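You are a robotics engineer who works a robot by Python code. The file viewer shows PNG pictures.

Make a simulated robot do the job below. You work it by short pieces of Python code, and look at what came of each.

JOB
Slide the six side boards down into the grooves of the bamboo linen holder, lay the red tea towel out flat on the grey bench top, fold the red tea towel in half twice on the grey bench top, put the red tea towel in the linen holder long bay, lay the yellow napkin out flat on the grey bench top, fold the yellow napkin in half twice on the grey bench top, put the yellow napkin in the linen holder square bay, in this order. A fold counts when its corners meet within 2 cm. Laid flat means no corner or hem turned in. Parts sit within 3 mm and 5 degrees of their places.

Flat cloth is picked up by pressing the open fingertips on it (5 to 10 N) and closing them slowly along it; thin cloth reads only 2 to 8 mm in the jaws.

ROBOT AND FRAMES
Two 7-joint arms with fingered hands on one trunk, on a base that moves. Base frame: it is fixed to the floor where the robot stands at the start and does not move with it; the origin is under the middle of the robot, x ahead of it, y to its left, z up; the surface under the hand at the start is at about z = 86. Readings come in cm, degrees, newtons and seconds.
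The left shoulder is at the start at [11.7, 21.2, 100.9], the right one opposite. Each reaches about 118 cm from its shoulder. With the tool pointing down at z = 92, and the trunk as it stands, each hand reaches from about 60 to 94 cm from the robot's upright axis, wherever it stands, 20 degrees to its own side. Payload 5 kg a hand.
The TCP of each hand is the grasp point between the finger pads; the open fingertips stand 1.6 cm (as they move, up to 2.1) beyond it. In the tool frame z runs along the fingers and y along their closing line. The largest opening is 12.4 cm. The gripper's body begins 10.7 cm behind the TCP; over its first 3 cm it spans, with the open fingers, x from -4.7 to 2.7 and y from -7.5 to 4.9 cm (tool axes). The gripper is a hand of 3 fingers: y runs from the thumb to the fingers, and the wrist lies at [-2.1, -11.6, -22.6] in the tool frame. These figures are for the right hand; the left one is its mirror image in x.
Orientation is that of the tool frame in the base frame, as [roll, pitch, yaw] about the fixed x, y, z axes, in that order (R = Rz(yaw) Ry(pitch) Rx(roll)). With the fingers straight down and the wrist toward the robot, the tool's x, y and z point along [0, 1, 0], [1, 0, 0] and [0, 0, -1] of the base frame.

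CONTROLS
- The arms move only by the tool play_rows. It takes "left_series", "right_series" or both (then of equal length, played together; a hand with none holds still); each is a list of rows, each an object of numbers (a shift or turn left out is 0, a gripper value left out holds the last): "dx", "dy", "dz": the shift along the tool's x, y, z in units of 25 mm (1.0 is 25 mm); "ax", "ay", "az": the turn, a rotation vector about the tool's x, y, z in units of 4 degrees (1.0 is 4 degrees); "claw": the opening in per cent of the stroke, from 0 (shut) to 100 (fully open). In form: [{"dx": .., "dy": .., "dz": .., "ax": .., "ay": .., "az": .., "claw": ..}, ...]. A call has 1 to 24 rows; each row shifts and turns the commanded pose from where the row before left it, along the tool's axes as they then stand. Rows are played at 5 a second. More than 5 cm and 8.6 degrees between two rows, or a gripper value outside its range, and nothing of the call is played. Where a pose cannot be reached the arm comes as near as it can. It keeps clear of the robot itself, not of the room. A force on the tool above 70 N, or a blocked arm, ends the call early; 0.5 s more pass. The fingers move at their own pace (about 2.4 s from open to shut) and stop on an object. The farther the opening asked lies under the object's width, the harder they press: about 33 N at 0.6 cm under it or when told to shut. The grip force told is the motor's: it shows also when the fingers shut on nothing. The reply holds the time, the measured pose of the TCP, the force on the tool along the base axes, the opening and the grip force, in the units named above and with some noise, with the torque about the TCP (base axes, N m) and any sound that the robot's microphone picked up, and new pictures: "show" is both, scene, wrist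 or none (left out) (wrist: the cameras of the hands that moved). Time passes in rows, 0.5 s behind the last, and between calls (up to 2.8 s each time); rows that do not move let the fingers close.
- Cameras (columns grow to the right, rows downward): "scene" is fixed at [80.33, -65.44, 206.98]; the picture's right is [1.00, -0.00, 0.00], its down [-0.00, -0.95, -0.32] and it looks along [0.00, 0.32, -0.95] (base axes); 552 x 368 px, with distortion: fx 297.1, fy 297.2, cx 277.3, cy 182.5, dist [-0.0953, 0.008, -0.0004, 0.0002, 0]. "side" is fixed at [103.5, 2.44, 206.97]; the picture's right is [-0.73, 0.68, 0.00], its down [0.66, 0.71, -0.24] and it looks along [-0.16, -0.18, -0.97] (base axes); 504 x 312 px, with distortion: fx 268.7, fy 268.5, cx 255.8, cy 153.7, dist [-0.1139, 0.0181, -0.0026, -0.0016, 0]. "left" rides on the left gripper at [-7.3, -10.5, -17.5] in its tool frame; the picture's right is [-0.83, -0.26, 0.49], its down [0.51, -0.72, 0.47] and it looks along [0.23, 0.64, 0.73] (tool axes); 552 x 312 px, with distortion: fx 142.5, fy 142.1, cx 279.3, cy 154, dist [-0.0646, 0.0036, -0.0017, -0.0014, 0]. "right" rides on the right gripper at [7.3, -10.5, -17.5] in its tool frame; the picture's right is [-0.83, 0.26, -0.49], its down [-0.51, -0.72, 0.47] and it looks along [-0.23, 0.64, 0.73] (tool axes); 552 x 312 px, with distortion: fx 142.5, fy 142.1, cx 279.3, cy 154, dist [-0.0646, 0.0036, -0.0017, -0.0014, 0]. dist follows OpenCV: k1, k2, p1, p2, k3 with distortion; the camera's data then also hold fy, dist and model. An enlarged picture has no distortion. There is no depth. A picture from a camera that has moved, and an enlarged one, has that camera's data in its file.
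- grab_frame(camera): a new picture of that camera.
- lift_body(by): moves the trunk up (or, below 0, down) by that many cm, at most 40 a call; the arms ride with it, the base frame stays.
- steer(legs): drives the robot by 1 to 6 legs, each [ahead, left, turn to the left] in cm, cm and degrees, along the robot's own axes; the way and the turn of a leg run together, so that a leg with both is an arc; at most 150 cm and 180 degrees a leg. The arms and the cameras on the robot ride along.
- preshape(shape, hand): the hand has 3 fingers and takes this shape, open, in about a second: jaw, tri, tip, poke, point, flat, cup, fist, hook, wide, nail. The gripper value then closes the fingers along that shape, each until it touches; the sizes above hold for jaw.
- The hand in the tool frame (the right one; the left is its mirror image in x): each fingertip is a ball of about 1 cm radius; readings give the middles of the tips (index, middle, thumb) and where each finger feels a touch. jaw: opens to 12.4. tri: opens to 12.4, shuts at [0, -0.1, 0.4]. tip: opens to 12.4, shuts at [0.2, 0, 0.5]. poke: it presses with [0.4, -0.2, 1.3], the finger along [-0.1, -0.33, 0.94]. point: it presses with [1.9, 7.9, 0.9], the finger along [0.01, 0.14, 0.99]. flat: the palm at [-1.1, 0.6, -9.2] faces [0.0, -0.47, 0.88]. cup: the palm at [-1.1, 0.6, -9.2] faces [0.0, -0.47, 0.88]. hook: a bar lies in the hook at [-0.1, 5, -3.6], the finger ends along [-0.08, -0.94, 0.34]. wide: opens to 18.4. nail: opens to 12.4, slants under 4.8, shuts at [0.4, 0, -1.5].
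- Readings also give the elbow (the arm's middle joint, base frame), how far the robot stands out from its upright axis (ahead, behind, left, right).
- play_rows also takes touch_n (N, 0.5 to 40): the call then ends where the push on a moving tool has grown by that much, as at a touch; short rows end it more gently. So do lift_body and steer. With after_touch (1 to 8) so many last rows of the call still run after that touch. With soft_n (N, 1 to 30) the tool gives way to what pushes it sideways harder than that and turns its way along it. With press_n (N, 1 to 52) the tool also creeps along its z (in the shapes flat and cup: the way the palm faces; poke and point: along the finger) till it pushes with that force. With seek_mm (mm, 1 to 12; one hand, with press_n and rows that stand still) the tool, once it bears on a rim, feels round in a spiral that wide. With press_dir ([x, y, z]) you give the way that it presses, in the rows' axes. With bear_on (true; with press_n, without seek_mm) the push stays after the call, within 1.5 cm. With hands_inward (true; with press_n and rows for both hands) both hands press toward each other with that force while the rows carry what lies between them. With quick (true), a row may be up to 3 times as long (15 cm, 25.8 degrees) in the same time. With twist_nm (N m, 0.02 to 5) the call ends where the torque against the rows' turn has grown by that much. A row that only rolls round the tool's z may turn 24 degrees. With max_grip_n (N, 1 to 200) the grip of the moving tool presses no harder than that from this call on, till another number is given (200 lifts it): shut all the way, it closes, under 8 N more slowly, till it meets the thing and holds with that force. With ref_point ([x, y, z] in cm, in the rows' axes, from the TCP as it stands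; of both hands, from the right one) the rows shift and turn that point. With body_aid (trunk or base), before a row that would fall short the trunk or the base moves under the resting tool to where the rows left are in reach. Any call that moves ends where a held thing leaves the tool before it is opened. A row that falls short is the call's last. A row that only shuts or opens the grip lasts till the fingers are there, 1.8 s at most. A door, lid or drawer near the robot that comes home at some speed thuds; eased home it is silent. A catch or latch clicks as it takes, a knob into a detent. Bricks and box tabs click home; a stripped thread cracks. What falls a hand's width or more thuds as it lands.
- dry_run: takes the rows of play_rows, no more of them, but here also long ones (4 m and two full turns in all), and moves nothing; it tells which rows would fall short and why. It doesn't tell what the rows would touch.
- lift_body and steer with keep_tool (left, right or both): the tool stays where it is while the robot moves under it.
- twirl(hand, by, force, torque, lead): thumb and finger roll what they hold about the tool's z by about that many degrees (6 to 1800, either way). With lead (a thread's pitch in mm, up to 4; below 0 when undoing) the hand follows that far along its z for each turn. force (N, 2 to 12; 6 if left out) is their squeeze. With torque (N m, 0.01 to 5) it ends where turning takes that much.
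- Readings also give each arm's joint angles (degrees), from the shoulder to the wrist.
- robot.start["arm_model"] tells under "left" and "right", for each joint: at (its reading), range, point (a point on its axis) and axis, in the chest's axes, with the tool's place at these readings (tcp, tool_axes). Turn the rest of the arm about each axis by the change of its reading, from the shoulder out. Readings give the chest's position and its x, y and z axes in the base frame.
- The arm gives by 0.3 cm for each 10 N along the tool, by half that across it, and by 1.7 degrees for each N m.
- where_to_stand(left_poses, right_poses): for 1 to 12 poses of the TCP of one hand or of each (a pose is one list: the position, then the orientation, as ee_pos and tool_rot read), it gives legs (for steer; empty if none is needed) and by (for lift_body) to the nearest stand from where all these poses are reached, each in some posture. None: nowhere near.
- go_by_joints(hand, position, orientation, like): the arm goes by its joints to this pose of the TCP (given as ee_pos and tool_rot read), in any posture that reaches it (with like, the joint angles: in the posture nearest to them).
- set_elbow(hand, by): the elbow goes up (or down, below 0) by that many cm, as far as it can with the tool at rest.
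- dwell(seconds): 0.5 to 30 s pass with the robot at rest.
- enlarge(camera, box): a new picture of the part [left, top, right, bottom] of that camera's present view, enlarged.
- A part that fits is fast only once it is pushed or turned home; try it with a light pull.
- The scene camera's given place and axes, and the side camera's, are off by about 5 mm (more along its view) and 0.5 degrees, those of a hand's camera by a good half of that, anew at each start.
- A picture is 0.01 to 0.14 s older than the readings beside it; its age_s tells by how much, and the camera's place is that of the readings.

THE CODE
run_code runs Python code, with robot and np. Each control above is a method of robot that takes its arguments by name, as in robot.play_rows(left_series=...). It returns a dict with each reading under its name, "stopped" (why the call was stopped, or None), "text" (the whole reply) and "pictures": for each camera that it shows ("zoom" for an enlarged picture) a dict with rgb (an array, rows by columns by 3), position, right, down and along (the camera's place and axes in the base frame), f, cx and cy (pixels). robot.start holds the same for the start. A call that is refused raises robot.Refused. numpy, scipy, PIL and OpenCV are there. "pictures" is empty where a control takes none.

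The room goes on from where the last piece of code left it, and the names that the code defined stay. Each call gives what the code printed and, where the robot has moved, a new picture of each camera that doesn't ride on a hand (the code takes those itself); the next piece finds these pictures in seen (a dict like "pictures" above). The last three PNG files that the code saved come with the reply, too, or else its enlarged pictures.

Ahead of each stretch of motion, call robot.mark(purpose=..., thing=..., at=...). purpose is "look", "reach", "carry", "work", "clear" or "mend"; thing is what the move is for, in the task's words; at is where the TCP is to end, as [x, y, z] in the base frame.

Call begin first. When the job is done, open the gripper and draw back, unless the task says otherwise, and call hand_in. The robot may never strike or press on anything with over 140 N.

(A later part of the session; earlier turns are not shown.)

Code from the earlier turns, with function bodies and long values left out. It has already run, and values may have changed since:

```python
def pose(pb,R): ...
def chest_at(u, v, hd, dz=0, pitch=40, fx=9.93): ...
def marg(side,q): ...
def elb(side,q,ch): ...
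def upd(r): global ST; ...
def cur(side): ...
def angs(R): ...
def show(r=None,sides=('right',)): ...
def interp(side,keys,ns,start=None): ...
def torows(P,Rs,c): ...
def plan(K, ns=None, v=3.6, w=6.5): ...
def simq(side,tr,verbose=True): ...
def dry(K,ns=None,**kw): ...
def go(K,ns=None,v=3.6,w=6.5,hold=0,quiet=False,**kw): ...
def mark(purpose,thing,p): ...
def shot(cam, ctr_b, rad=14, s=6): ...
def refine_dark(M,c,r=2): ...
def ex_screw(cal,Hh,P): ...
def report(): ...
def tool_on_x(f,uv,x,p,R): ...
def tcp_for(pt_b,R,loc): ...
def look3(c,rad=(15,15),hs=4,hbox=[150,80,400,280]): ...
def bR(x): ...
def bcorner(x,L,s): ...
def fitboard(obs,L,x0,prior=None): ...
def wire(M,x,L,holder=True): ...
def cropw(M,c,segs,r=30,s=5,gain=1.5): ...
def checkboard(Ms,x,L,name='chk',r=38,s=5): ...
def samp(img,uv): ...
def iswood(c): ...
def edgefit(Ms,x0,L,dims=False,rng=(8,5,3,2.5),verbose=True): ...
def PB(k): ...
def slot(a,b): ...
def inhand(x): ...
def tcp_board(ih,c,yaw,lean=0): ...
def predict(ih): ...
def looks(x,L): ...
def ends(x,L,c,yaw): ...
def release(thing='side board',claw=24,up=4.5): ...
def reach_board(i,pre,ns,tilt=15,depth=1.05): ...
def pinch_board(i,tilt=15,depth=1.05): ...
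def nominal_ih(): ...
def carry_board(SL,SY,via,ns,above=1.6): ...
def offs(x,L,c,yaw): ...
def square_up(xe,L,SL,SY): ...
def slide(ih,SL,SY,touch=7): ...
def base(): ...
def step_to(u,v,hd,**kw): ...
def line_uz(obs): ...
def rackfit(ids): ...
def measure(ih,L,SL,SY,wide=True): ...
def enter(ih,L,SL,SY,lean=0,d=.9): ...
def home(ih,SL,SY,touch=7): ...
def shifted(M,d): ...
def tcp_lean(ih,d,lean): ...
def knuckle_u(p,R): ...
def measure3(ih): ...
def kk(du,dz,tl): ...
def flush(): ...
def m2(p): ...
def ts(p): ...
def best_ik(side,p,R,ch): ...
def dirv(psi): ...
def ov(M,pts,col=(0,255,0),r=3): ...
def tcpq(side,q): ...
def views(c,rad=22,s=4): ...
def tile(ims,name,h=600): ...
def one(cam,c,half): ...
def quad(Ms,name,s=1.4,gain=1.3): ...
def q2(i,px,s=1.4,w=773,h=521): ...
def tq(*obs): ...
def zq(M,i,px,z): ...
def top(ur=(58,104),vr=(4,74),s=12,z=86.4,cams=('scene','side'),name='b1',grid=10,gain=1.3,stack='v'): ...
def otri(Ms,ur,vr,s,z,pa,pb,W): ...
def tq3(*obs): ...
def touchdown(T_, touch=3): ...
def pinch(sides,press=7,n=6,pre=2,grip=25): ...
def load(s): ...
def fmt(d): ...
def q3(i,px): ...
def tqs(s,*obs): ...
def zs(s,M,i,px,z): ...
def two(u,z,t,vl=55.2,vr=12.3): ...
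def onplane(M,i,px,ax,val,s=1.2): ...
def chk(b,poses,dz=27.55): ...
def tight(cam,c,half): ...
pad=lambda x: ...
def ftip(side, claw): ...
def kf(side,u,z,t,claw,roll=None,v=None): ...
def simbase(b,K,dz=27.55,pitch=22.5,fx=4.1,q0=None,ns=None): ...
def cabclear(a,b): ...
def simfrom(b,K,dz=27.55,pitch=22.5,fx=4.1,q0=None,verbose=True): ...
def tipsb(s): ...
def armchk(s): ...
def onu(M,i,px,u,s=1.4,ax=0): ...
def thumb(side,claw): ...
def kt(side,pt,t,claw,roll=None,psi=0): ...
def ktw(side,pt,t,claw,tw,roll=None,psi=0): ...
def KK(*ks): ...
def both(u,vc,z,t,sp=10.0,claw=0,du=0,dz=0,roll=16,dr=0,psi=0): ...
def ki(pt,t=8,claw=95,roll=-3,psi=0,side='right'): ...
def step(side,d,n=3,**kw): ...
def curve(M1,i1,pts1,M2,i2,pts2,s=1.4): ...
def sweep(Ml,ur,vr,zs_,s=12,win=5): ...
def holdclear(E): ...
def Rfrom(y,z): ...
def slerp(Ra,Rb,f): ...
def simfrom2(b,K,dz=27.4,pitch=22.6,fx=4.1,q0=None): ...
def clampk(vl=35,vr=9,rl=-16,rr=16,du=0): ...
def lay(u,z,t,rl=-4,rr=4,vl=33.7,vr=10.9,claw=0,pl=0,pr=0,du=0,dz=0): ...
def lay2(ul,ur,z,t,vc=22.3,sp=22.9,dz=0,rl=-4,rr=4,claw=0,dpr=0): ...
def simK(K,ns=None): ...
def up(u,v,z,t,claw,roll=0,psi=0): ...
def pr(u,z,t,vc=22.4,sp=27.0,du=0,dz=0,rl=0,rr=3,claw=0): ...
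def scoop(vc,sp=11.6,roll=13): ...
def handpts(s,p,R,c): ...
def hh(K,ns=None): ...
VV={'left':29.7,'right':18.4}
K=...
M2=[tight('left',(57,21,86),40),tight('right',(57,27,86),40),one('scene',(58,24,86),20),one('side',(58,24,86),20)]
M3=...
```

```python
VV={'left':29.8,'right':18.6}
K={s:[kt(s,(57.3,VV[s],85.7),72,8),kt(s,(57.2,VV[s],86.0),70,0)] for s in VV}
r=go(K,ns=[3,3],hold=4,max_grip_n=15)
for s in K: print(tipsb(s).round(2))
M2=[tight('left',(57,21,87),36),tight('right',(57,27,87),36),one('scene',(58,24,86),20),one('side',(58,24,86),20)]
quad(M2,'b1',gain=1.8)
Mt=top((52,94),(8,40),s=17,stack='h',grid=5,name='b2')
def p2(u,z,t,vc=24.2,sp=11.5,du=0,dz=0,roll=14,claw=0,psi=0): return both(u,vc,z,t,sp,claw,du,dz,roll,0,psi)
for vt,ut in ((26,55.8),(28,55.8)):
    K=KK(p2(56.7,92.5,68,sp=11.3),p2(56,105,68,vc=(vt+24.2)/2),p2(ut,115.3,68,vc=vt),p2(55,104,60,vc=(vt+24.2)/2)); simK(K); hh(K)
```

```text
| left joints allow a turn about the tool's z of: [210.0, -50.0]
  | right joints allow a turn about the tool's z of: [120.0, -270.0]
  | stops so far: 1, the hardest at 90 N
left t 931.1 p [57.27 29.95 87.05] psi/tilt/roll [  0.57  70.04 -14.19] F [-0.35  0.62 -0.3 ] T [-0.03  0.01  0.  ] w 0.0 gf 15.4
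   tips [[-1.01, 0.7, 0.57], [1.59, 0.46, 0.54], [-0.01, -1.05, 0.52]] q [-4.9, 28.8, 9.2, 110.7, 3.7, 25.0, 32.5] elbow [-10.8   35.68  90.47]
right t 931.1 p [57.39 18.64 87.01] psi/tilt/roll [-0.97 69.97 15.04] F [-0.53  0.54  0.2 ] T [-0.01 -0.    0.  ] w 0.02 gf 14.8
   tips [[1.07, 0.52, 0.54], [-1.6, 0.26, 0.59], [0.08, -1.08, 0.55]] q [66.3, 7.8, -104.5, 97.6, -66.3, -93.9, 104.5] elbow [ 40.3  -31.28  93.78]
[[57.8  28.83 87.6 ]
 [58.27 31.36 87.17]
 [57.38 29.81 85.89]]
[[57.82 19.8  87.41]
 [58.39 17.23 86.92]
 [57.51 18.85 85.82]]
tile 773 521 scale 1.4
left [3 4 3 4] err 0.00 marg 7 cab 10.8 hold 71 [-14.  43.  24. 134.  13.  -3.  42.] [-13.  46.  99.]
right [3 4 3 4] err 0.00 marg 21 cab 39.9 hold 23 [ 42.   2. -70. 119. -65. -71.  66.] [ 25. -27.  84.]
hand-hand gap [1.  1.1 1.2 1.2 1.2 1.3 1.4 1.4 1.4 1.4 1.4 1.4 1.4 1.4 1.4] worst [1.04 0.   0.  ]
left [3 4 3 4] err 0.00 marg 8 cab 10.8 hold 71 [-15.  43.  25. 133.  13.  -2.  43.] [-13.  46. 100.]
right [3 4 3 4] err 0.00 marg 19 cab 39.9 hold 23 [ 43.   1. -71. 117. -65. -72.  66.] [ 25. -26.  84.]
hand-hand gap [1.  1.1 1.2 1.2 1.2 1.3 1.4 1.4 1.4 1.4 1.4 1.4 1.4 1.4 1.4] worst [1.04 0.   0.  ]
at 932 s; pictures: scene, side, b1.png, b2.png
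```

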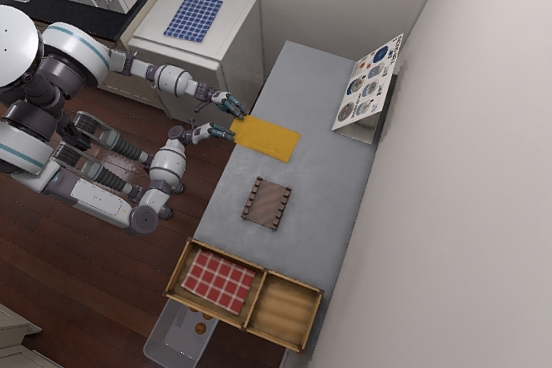

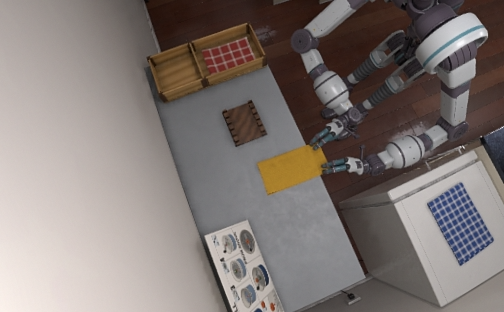

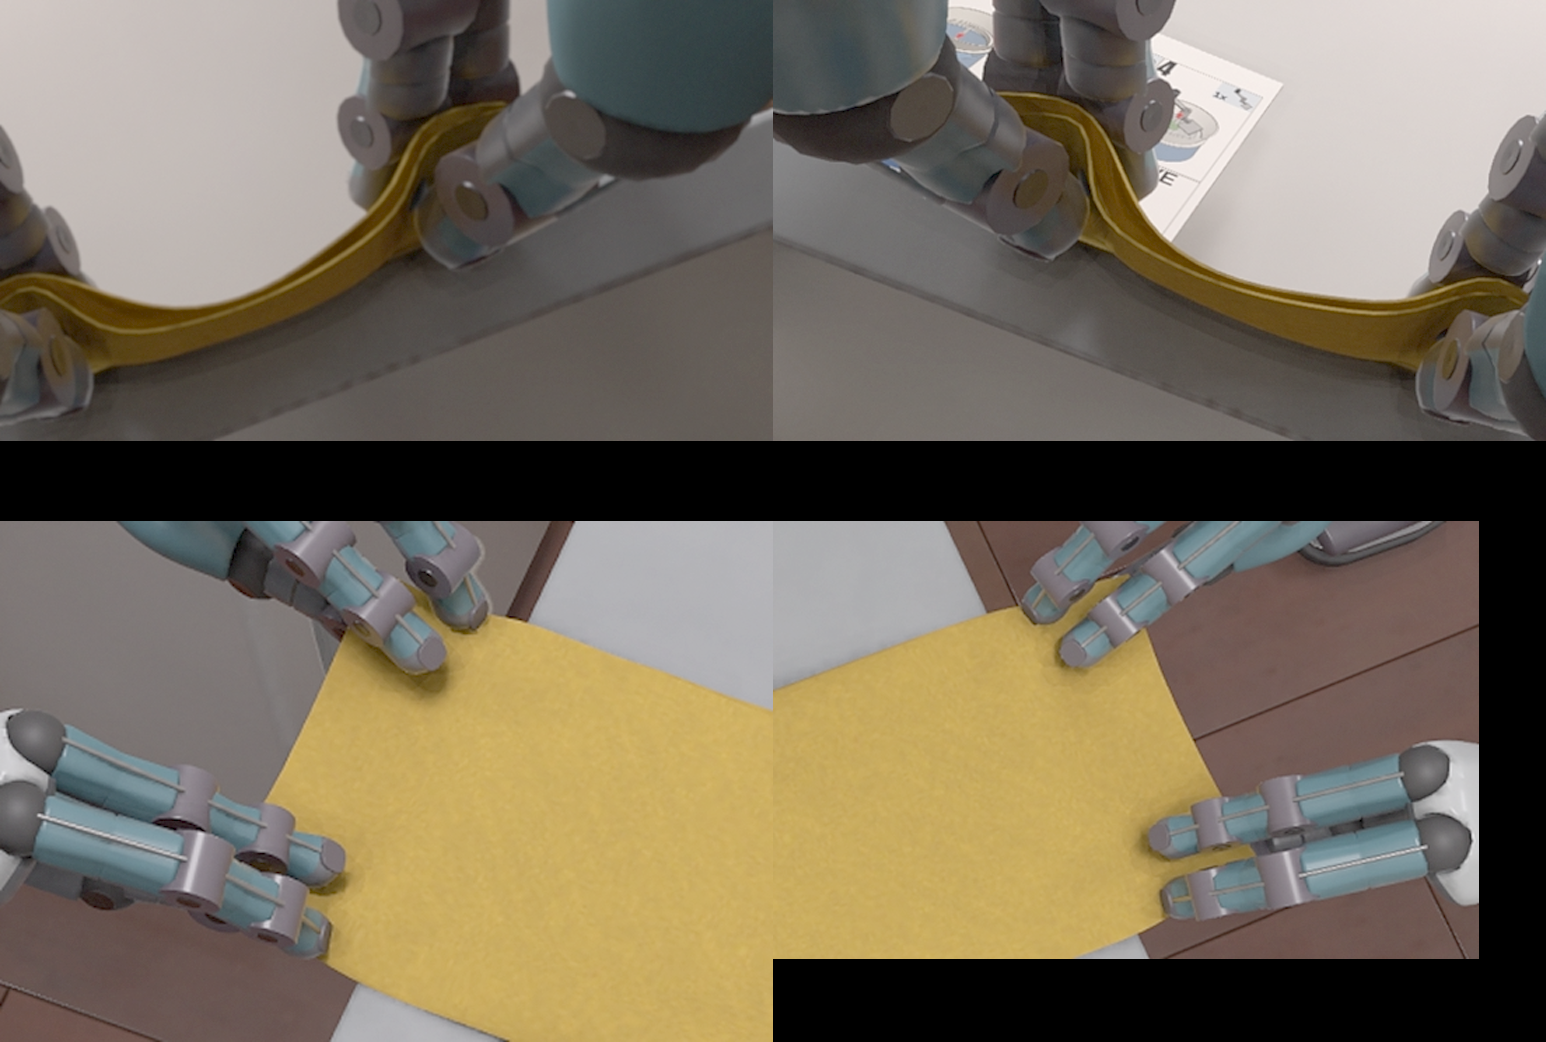

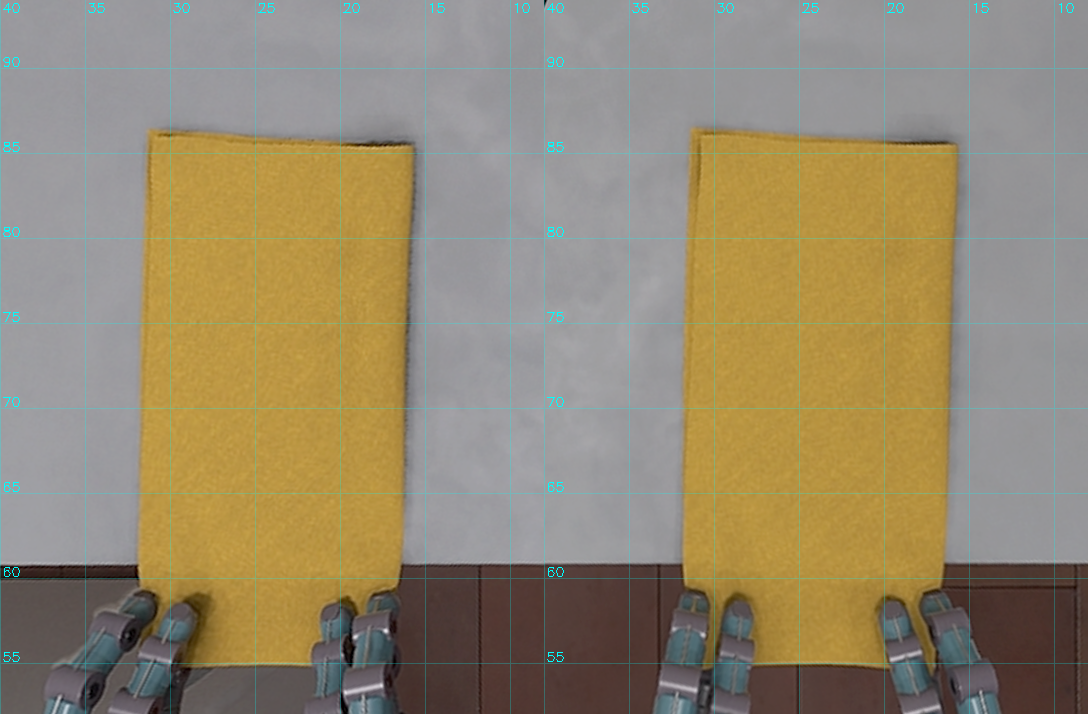

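```python
K=KK(p2(56.7,92.5,68,sp=11.3,roll=14.5),p2(56,105,68,vc=25.5,sp=11.4,roll=14.5),p2(55.6,115.6,68,vc=26.8,sp=11.4,roll=14.5),p2(55,104,60,vc=25.3,sp=11.4,roll=14.5))
mark('work','yellow napkin',(55,25.3,104))
r=go(K,ns=[3,5,5,6],hold=1); armchk('left'); armchk('right')
Ms=[one('scene',(58,24,95),42),one('side',(58,24,95),42),one('left',(57,24,90),100),one('right',(57,24,90),100)]
quad(Ms,'b1')
```

```text
| left joints allow a turn about the tool's z of: [220.0, -50.0]
  | right joints allow a turn about the tool's z of: [90.0, -160.0]
  | stops so far: 1, the hardest at 90 N
left t 935.9 p [ 54.94  30.83 103.98] psi/tilt/roll [ -0.04  60.08 -14.76] F [0.57 0.76 0.1 ] T [ 0.01 -0.02 -0.02] w 0.0 gf 15.2
   tips [[-1.01, 0.7, 0.57], [1.59, 0.46, 0.54], [-0.01, -1.05, 0.52]] q [-14.4, 43.0, 23.7, 133.3, 13.7, -1.8, 42.2] elbow [-12.74  45.86  99.95]
right t 935.9 p [ 54.96  19.47 104.09] psi/tilt/roll [ 0.57 60.07 13.93] F [-0.21 -0.29 -0.7 ] T [-0.03  0.01 -0.01] w 0.02 gf 14.7
   tips [[1.03, 0.46, 0.57], [-1.6, 0.26, 0.59], [-0.11, -1.14, 0.52]] q [71.5, 6.2, -92.8, 118.7, -49.4, -97.4, 83.1] elbow [ 44.34 -29.83  97.57]
left elbow [-12.8  45.8  99.8] wrist [ 30.7  38.6 104.5] cab 14.3
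right elbow [ 43.9 -29.8  97.4] wrist [ 30.8  11.8 104.8] cab 43.2
tile 773 521 scale 1.4
at 936 s; pictures: scene, side, b1.png
```

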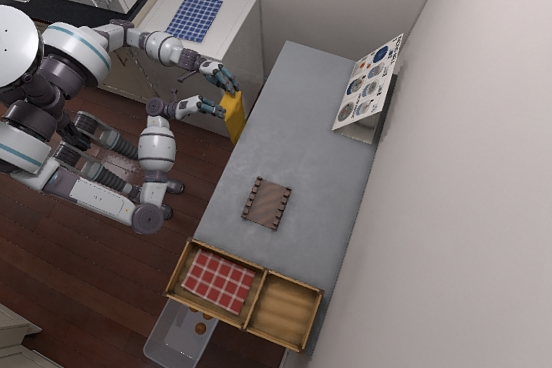

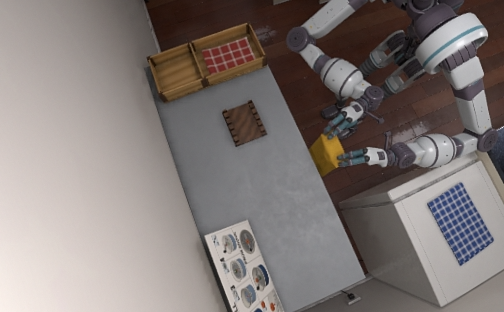

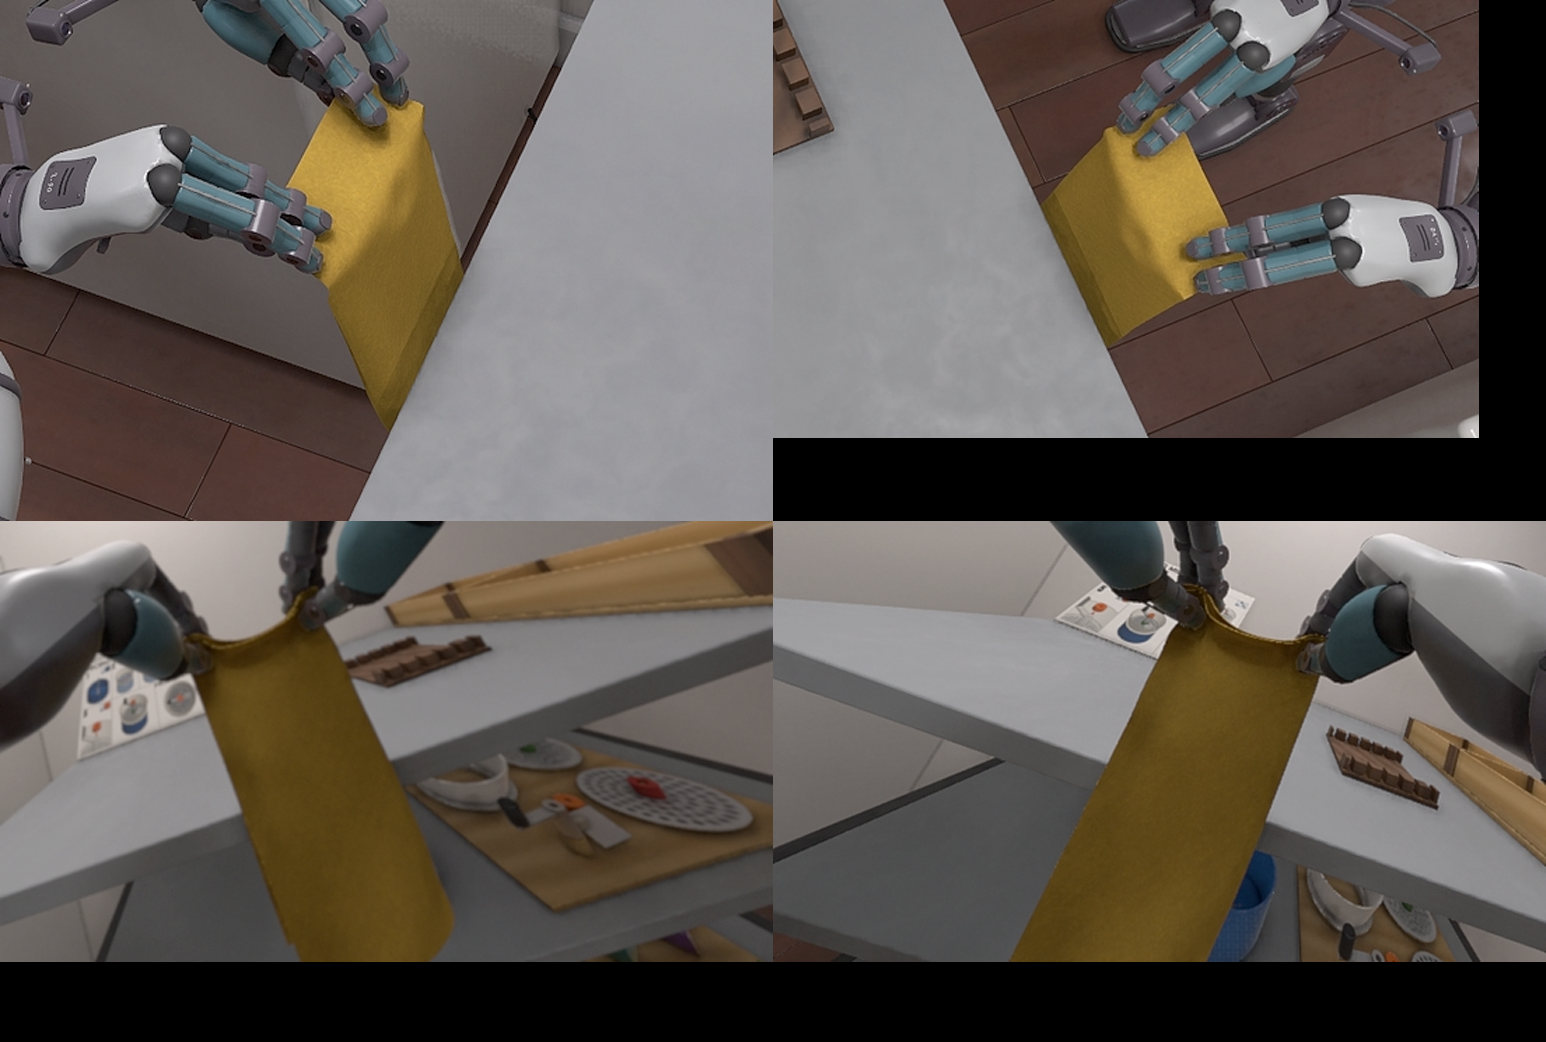

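```python
K=KK(p2(60.5,100.8,50,vc=24.2,sp=11.5,roll=14.5),p2(73,100.4,39,vc=23.6,sp=11.5,roll=14.5),p2(81,100.2,31,vc=23.5,sp=11.5,roll=14.5))
simK(K,[4,7,6]); hh(K,[4,7,6])
mark('work','yellow napkin',(81,23.5,100.2))
r=go(K,ns=[4,7,6],hold=1); armchk('left'); armchk('right')
Ms=[one('scene',(70,24,92),36),one('side',(70,24,92),36),one('left',(64,24,86),90),one('right',(64,24,86),90)]
quad(Ms,'b1')
```

```text
left [4 7 6] err 0.00 marg 11 cab 14.0 hold 46 [ 49.  58. -27. 106.  40. -33.  38.] [ 19.  53. 106.]
right [4 7 6] err 0.00 marg 22 cab 43.3 hold 18 [ 67.   3. -57.  95. -13. -71.  66.] [ 43. -28.  96.]
hand-hand gap [1.7 1.7 1.7 1.7 1.7 1.7 1.7 1.7 1.7 1.7 1.7 1.7 1.7 1.7 1.7 1.7 1.7 1.7] worst [1.72 0.   0.  ]
  | left joints allow a turn about the tool's z of: [10.0, -80.0]
  | right joints allow a turn about the tool's z of: [90.0, -230.0]
  | stops so far: 1, the hardest at 90 N
left t 940.3 p [ 80.91  29.24 100.23] psi/tilt/roll [  0.36  31.14 -14.77] F [-0.3  -0.33 -0.4 ] T [-0.   -0.02  0.01] w 0.0 gf 15.0
   tips [[-1.01, 0.7, 0.57], [1.59, 0.46, 0.54], [-0.01, -1.05, 0.52]] q [48.5, 58.7, -27.1, 105.9, 39.8, -32.9, 38.7] elbow [ 18.89  53.31 106.6 ]
right t 940.3 p [ 80.98  17.67 100.08] psi/tilt/roll [-0.5  31.16 14.65] F [0.14 0.48 0.  ] T [-0.01  0.01 -0.02] w 0.02 gf 15.2
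   tips [[1.03, 0.46, 0.57], [-1.6, 0.26, 0.59], [-0.11, -1.14, 0.52]] q [79.2, 8.5, -70.9, 94.8, -6.3, -73.9, 81.3] elbow [ 48.86 -31.83 103.6 ]
left elbow [ 19.1  53.2 106.6] wrist [ 60.   37.  112.4] cab 20.1
right elbow [ 48.5 -31.9 103.5] wrist [ 60.   10.  112.3] cab 55.0
tile 773 521 scale 1.4
at 940 s; pictures: scene, side, b1.png
```

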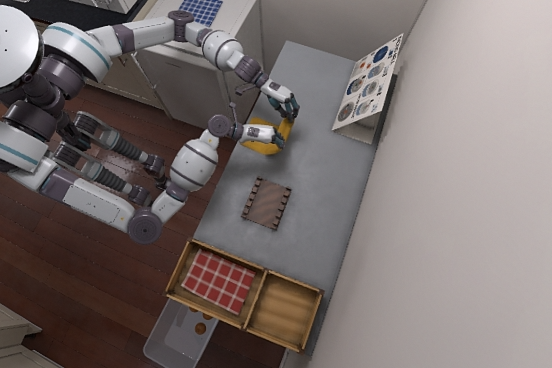

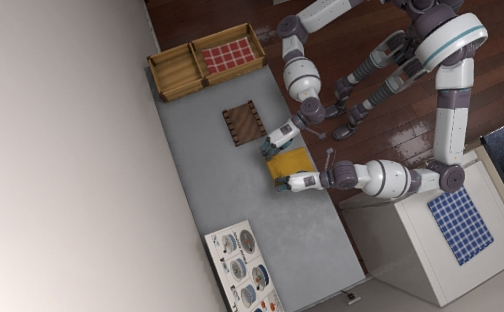

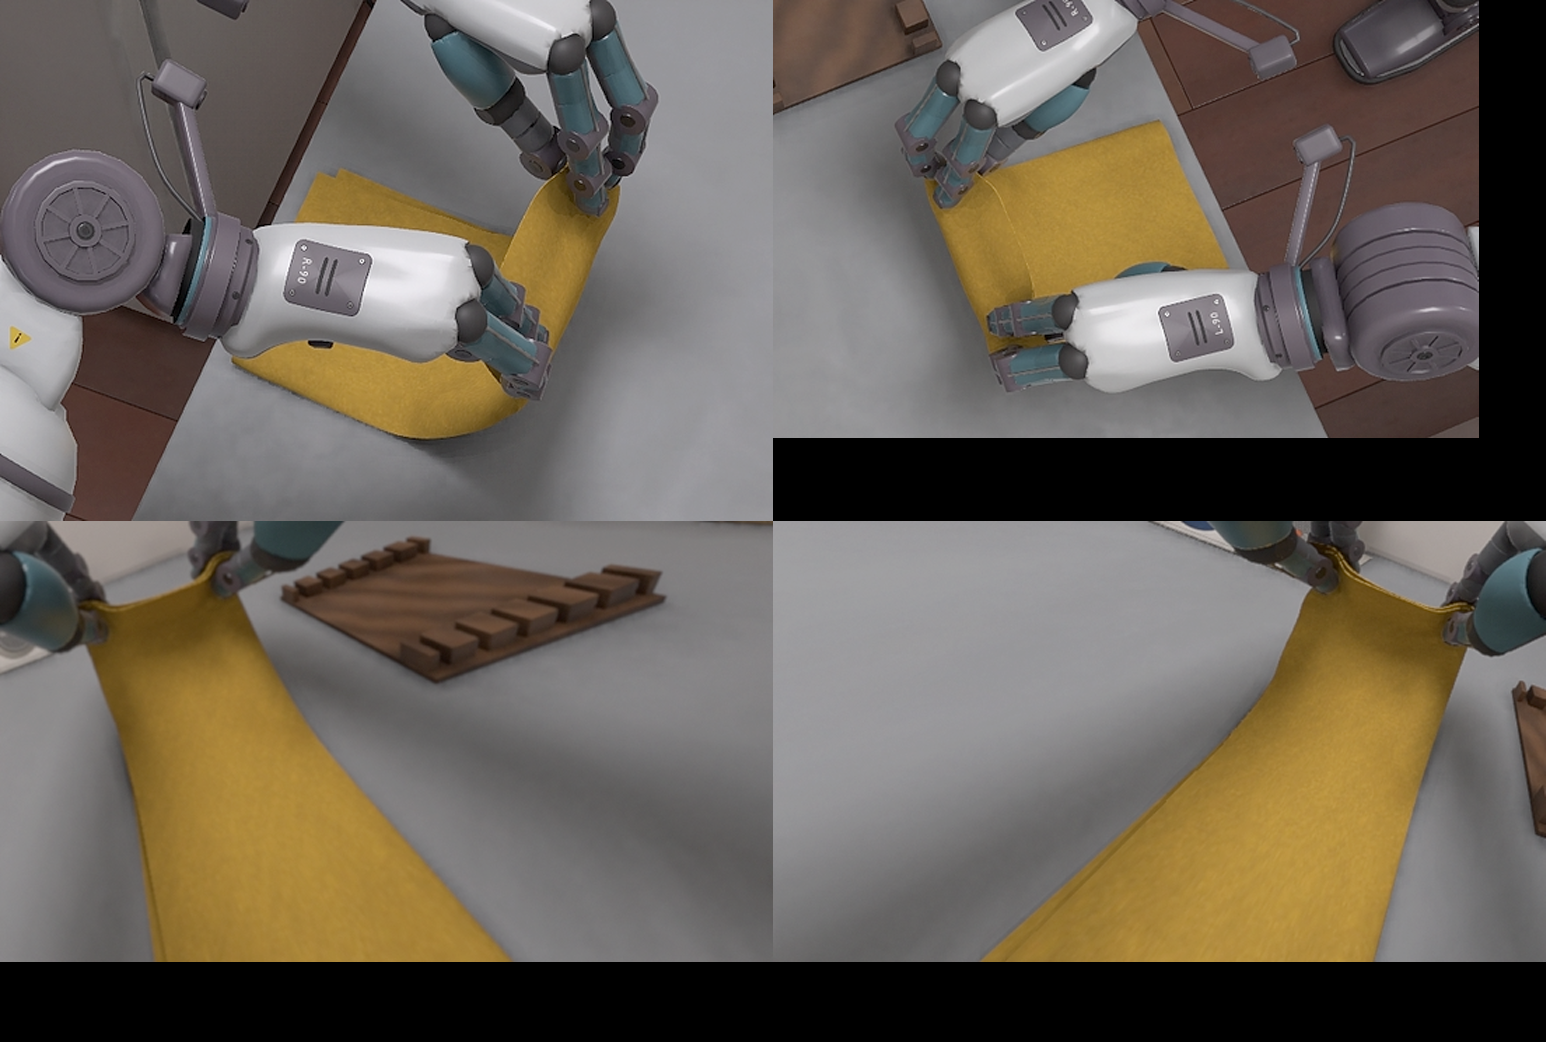

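```python
M3=[one('scene',(64,31,86.5),10),one('scene',(64,16,86.5),10),one('side',(64,17,86.5),10),one('scene',(76,31,90),16)]
quad(M3,'b1',gain=1.6)
Mt=top((57,87),(10,38),s=24,stack='h',grid=2,name='b2',z=86.5)
Mh=[robot.grab_frame(camera='left')['pictures']['left'],robot.grab_frame(camera='right')['pictures']['right']]
quad(Mh,'b3',gain=1.6)
```

```text
tile 773 521 scale 1.4
tile 773 521 scale 1.4
at 940 s; pictures: b1.png, b2.png, b3.png
```

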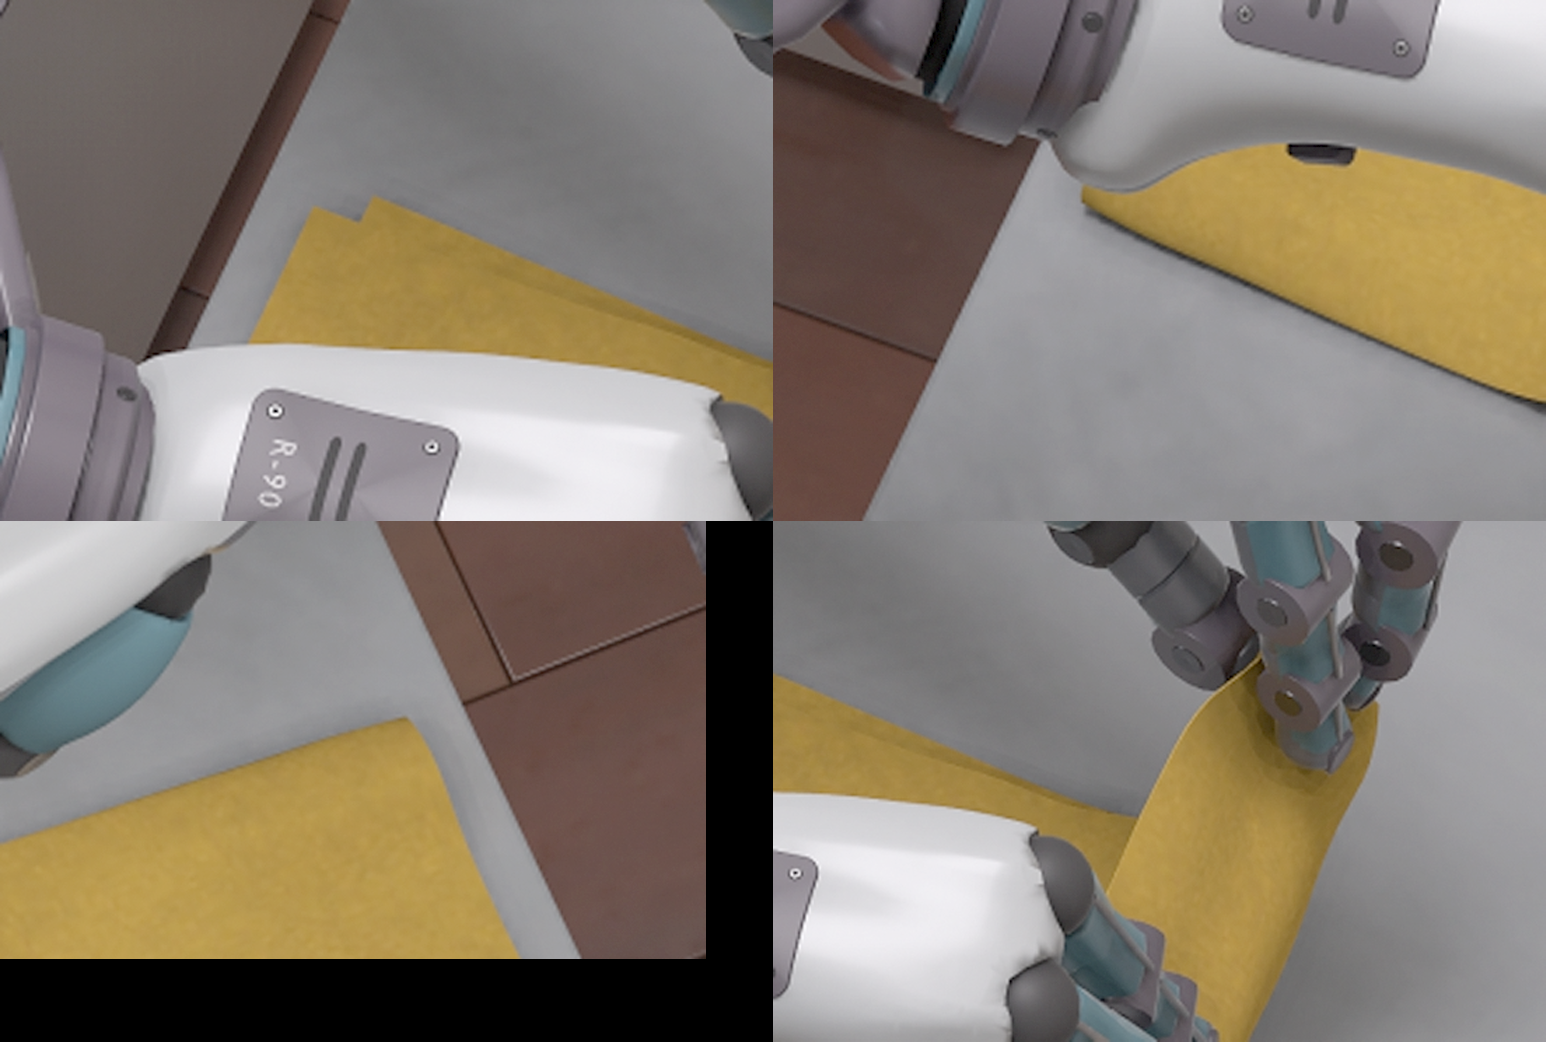

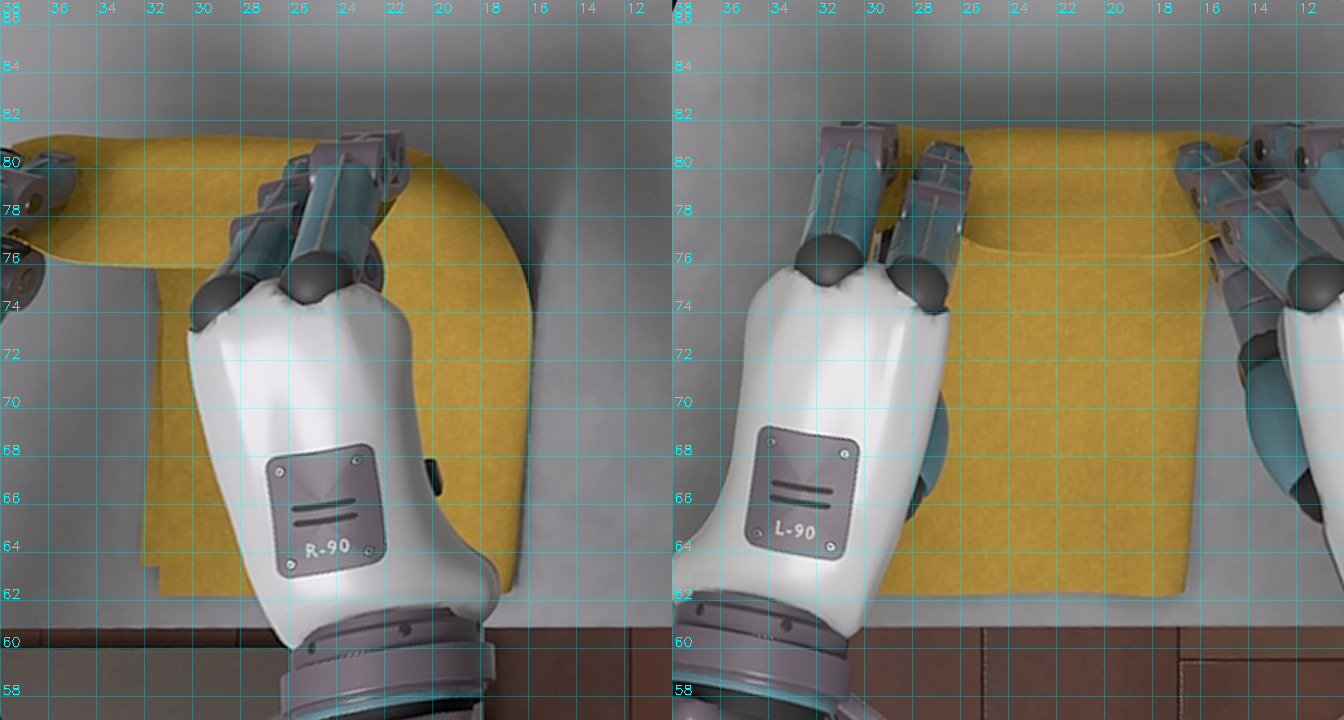

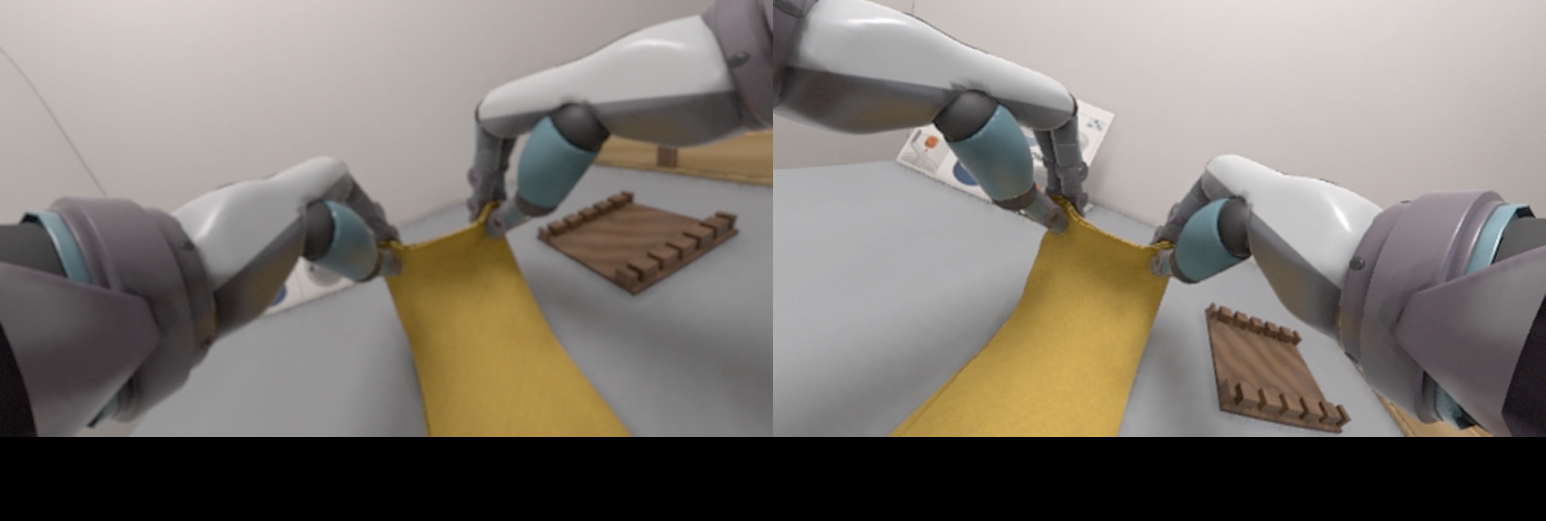

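```python
kw=dict(sp=11.5,roll=14.5)
K=KK(p2(78.4,98.8,34,vc=23.55,du=.3,**kw),p2(74.4,96.6,41,vc=23.7,du=.4,**kw),p2(70.2,92.9,49,vc=23.95,du=.4,**kw))
simK(K,[3,4,4])
mark('work','yellow napkin',(66,24.1,89.5))
r=go(K,ns=[3,4,4],hold=1,quiet=True); armchk('left')
Mt=top((57,87),(10,38),s=24,stack='h',grid=2,name='b2',z=86.7)
Ms=[one('scene',(72,17,88),15),one('side',(72,30,88),15),one('left',(70,24,88),60),one('right',(70,24,88),60)]
quad(Ms,'b1',gain=1.5)
```

```text
left [3 4 4] err 0.00 marg 30 cab 10.4 hold 46 [ 14.  48.  -3. 114.  13. -10.  43.] [ 4. 48. 96.]
right [3 4 4] err 0.00 marg 31 cab 43.9 hold 16 [ 60.   9. -74. 102. -43. -71.  86.] [ 38. -32.  92.]
left elbow [ 3.7 48.2 96.7] wrist [46.7 37.6 98.3] cab 10.6
tile 773 521 scale 1.4
at 943 s; pictures: scene, side, b2.png, b1.png
```

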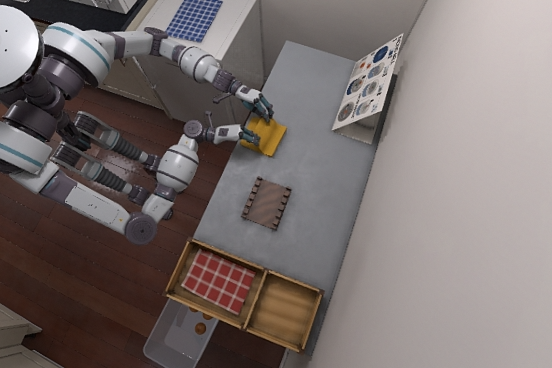

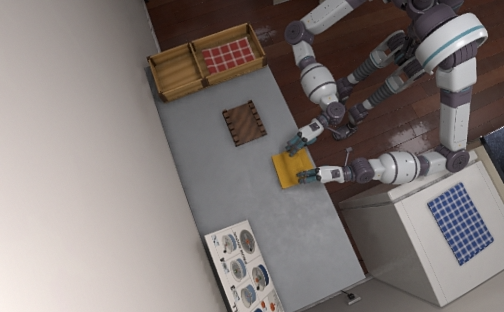

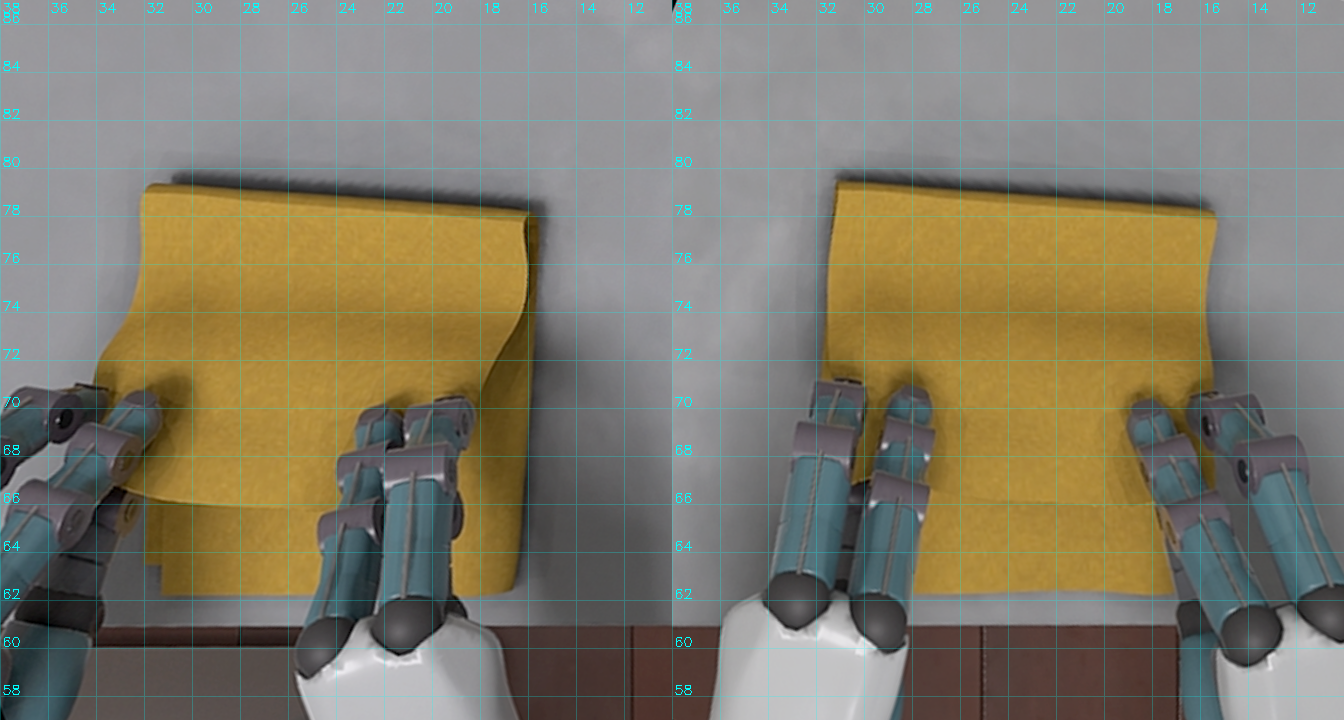

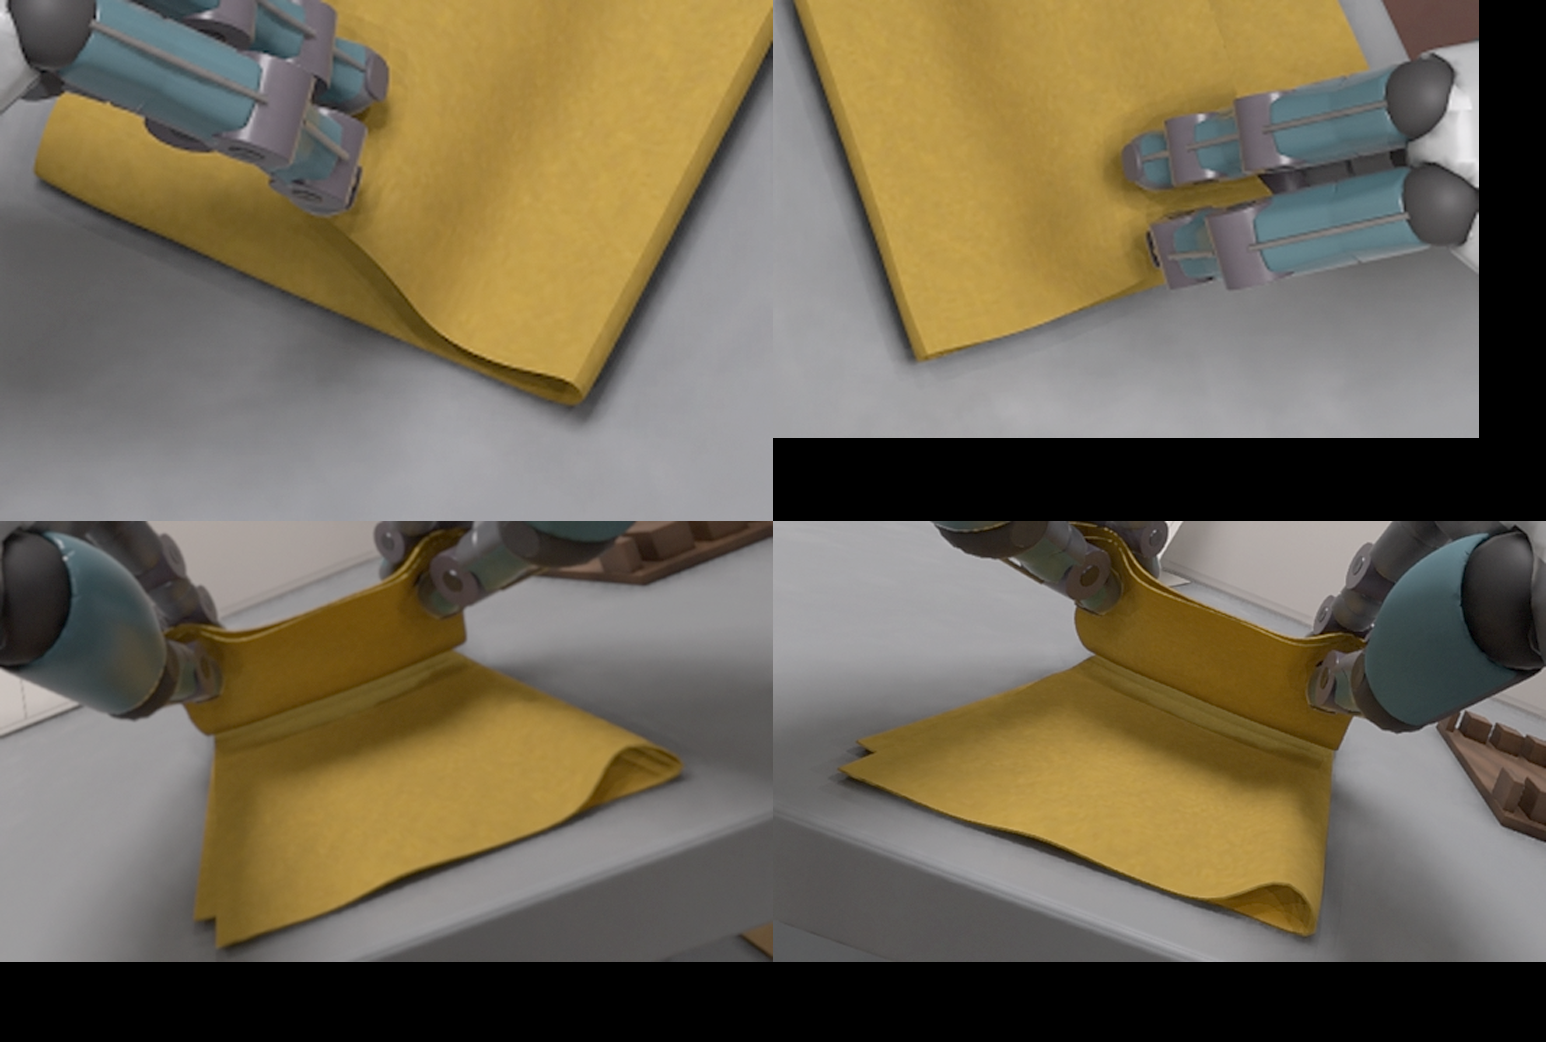

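```python
K=KK(p2(67.8,91.0,52,vc=24.05,du=.5,**kw),p2(66.0,89.8,54,vc=24.15,du=.6,dz=-.2,**kw))
r=go(K,ns=[3,4],hold=1); armchk('left')
for s in K: print(tipsb(s).round(2))
Mt=top((57,87),(10,38),s=24,stack='h',grid=2,name='b2',z=86.7)
Ms=[one('scene',(70,17,88),15),one('side',(70,30,88),15),one('left',(66,24,88),50),one('right',(66,24,88),50)]
quad(Ms,'b1',gain=1.5)
```

```text
| left joints allow a turn about the tool's z of: [250.0, -70.0]
  | right joints allow a turn about the tool's z of: [130.0, -150.0]
  | stops so far: 1, the hardest at 90 N
left t 944.8 p [66.5  29.88 89.64] psi/tilt/roll [ -0.06  54.03 -14.4 ] F [0.34 0.24 0.  ] T [0.   0.02 0.  ] w 0.0 gf 14.8
   tips [[-1.01, 0.7, 0.57], [1.62, 0.43, 0.63], [-0.01, -1.05, 0.52]] q [6.5, 41.9, 1.5, 112.9, 10.3, -0.6, 38.7] elbow [-1.23 44.42 93.62]
right t 944.8 p [65.91 18.34 90.04] psi/tilt/roll [-0.12 53.86 14.17] F [-0.98  0.59 -1.2 ] T [-0.    0.01  0.  ] w 0.02 gf 15.2
   tips [[1.03, 0.46, 0.57], [-1.6, 0.26, 0.59], [-0.11, -1.14, 0.52]] q [65.8, 10.6, -88.4, 101.8, -47.8, -80.4, 96.6] elbow [ 40.85 -33.42  94.15]
left elbow [-1.2 44.4 93.7] wrist [42.5 37.6 92.8] cab 9.8
[[67.15 28.76 90.03]
 [67.57 31.29 89.39]
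 [66.28 29.74 88.5 ]]
[[66.42 19.48 90.23]
 [66.83 16.94 89.68]
 [65.66 18.37 88.81]]
tile 773 521 scale 1.4
at 945 s; pictures: scene, side, b2.png, b1.png
```

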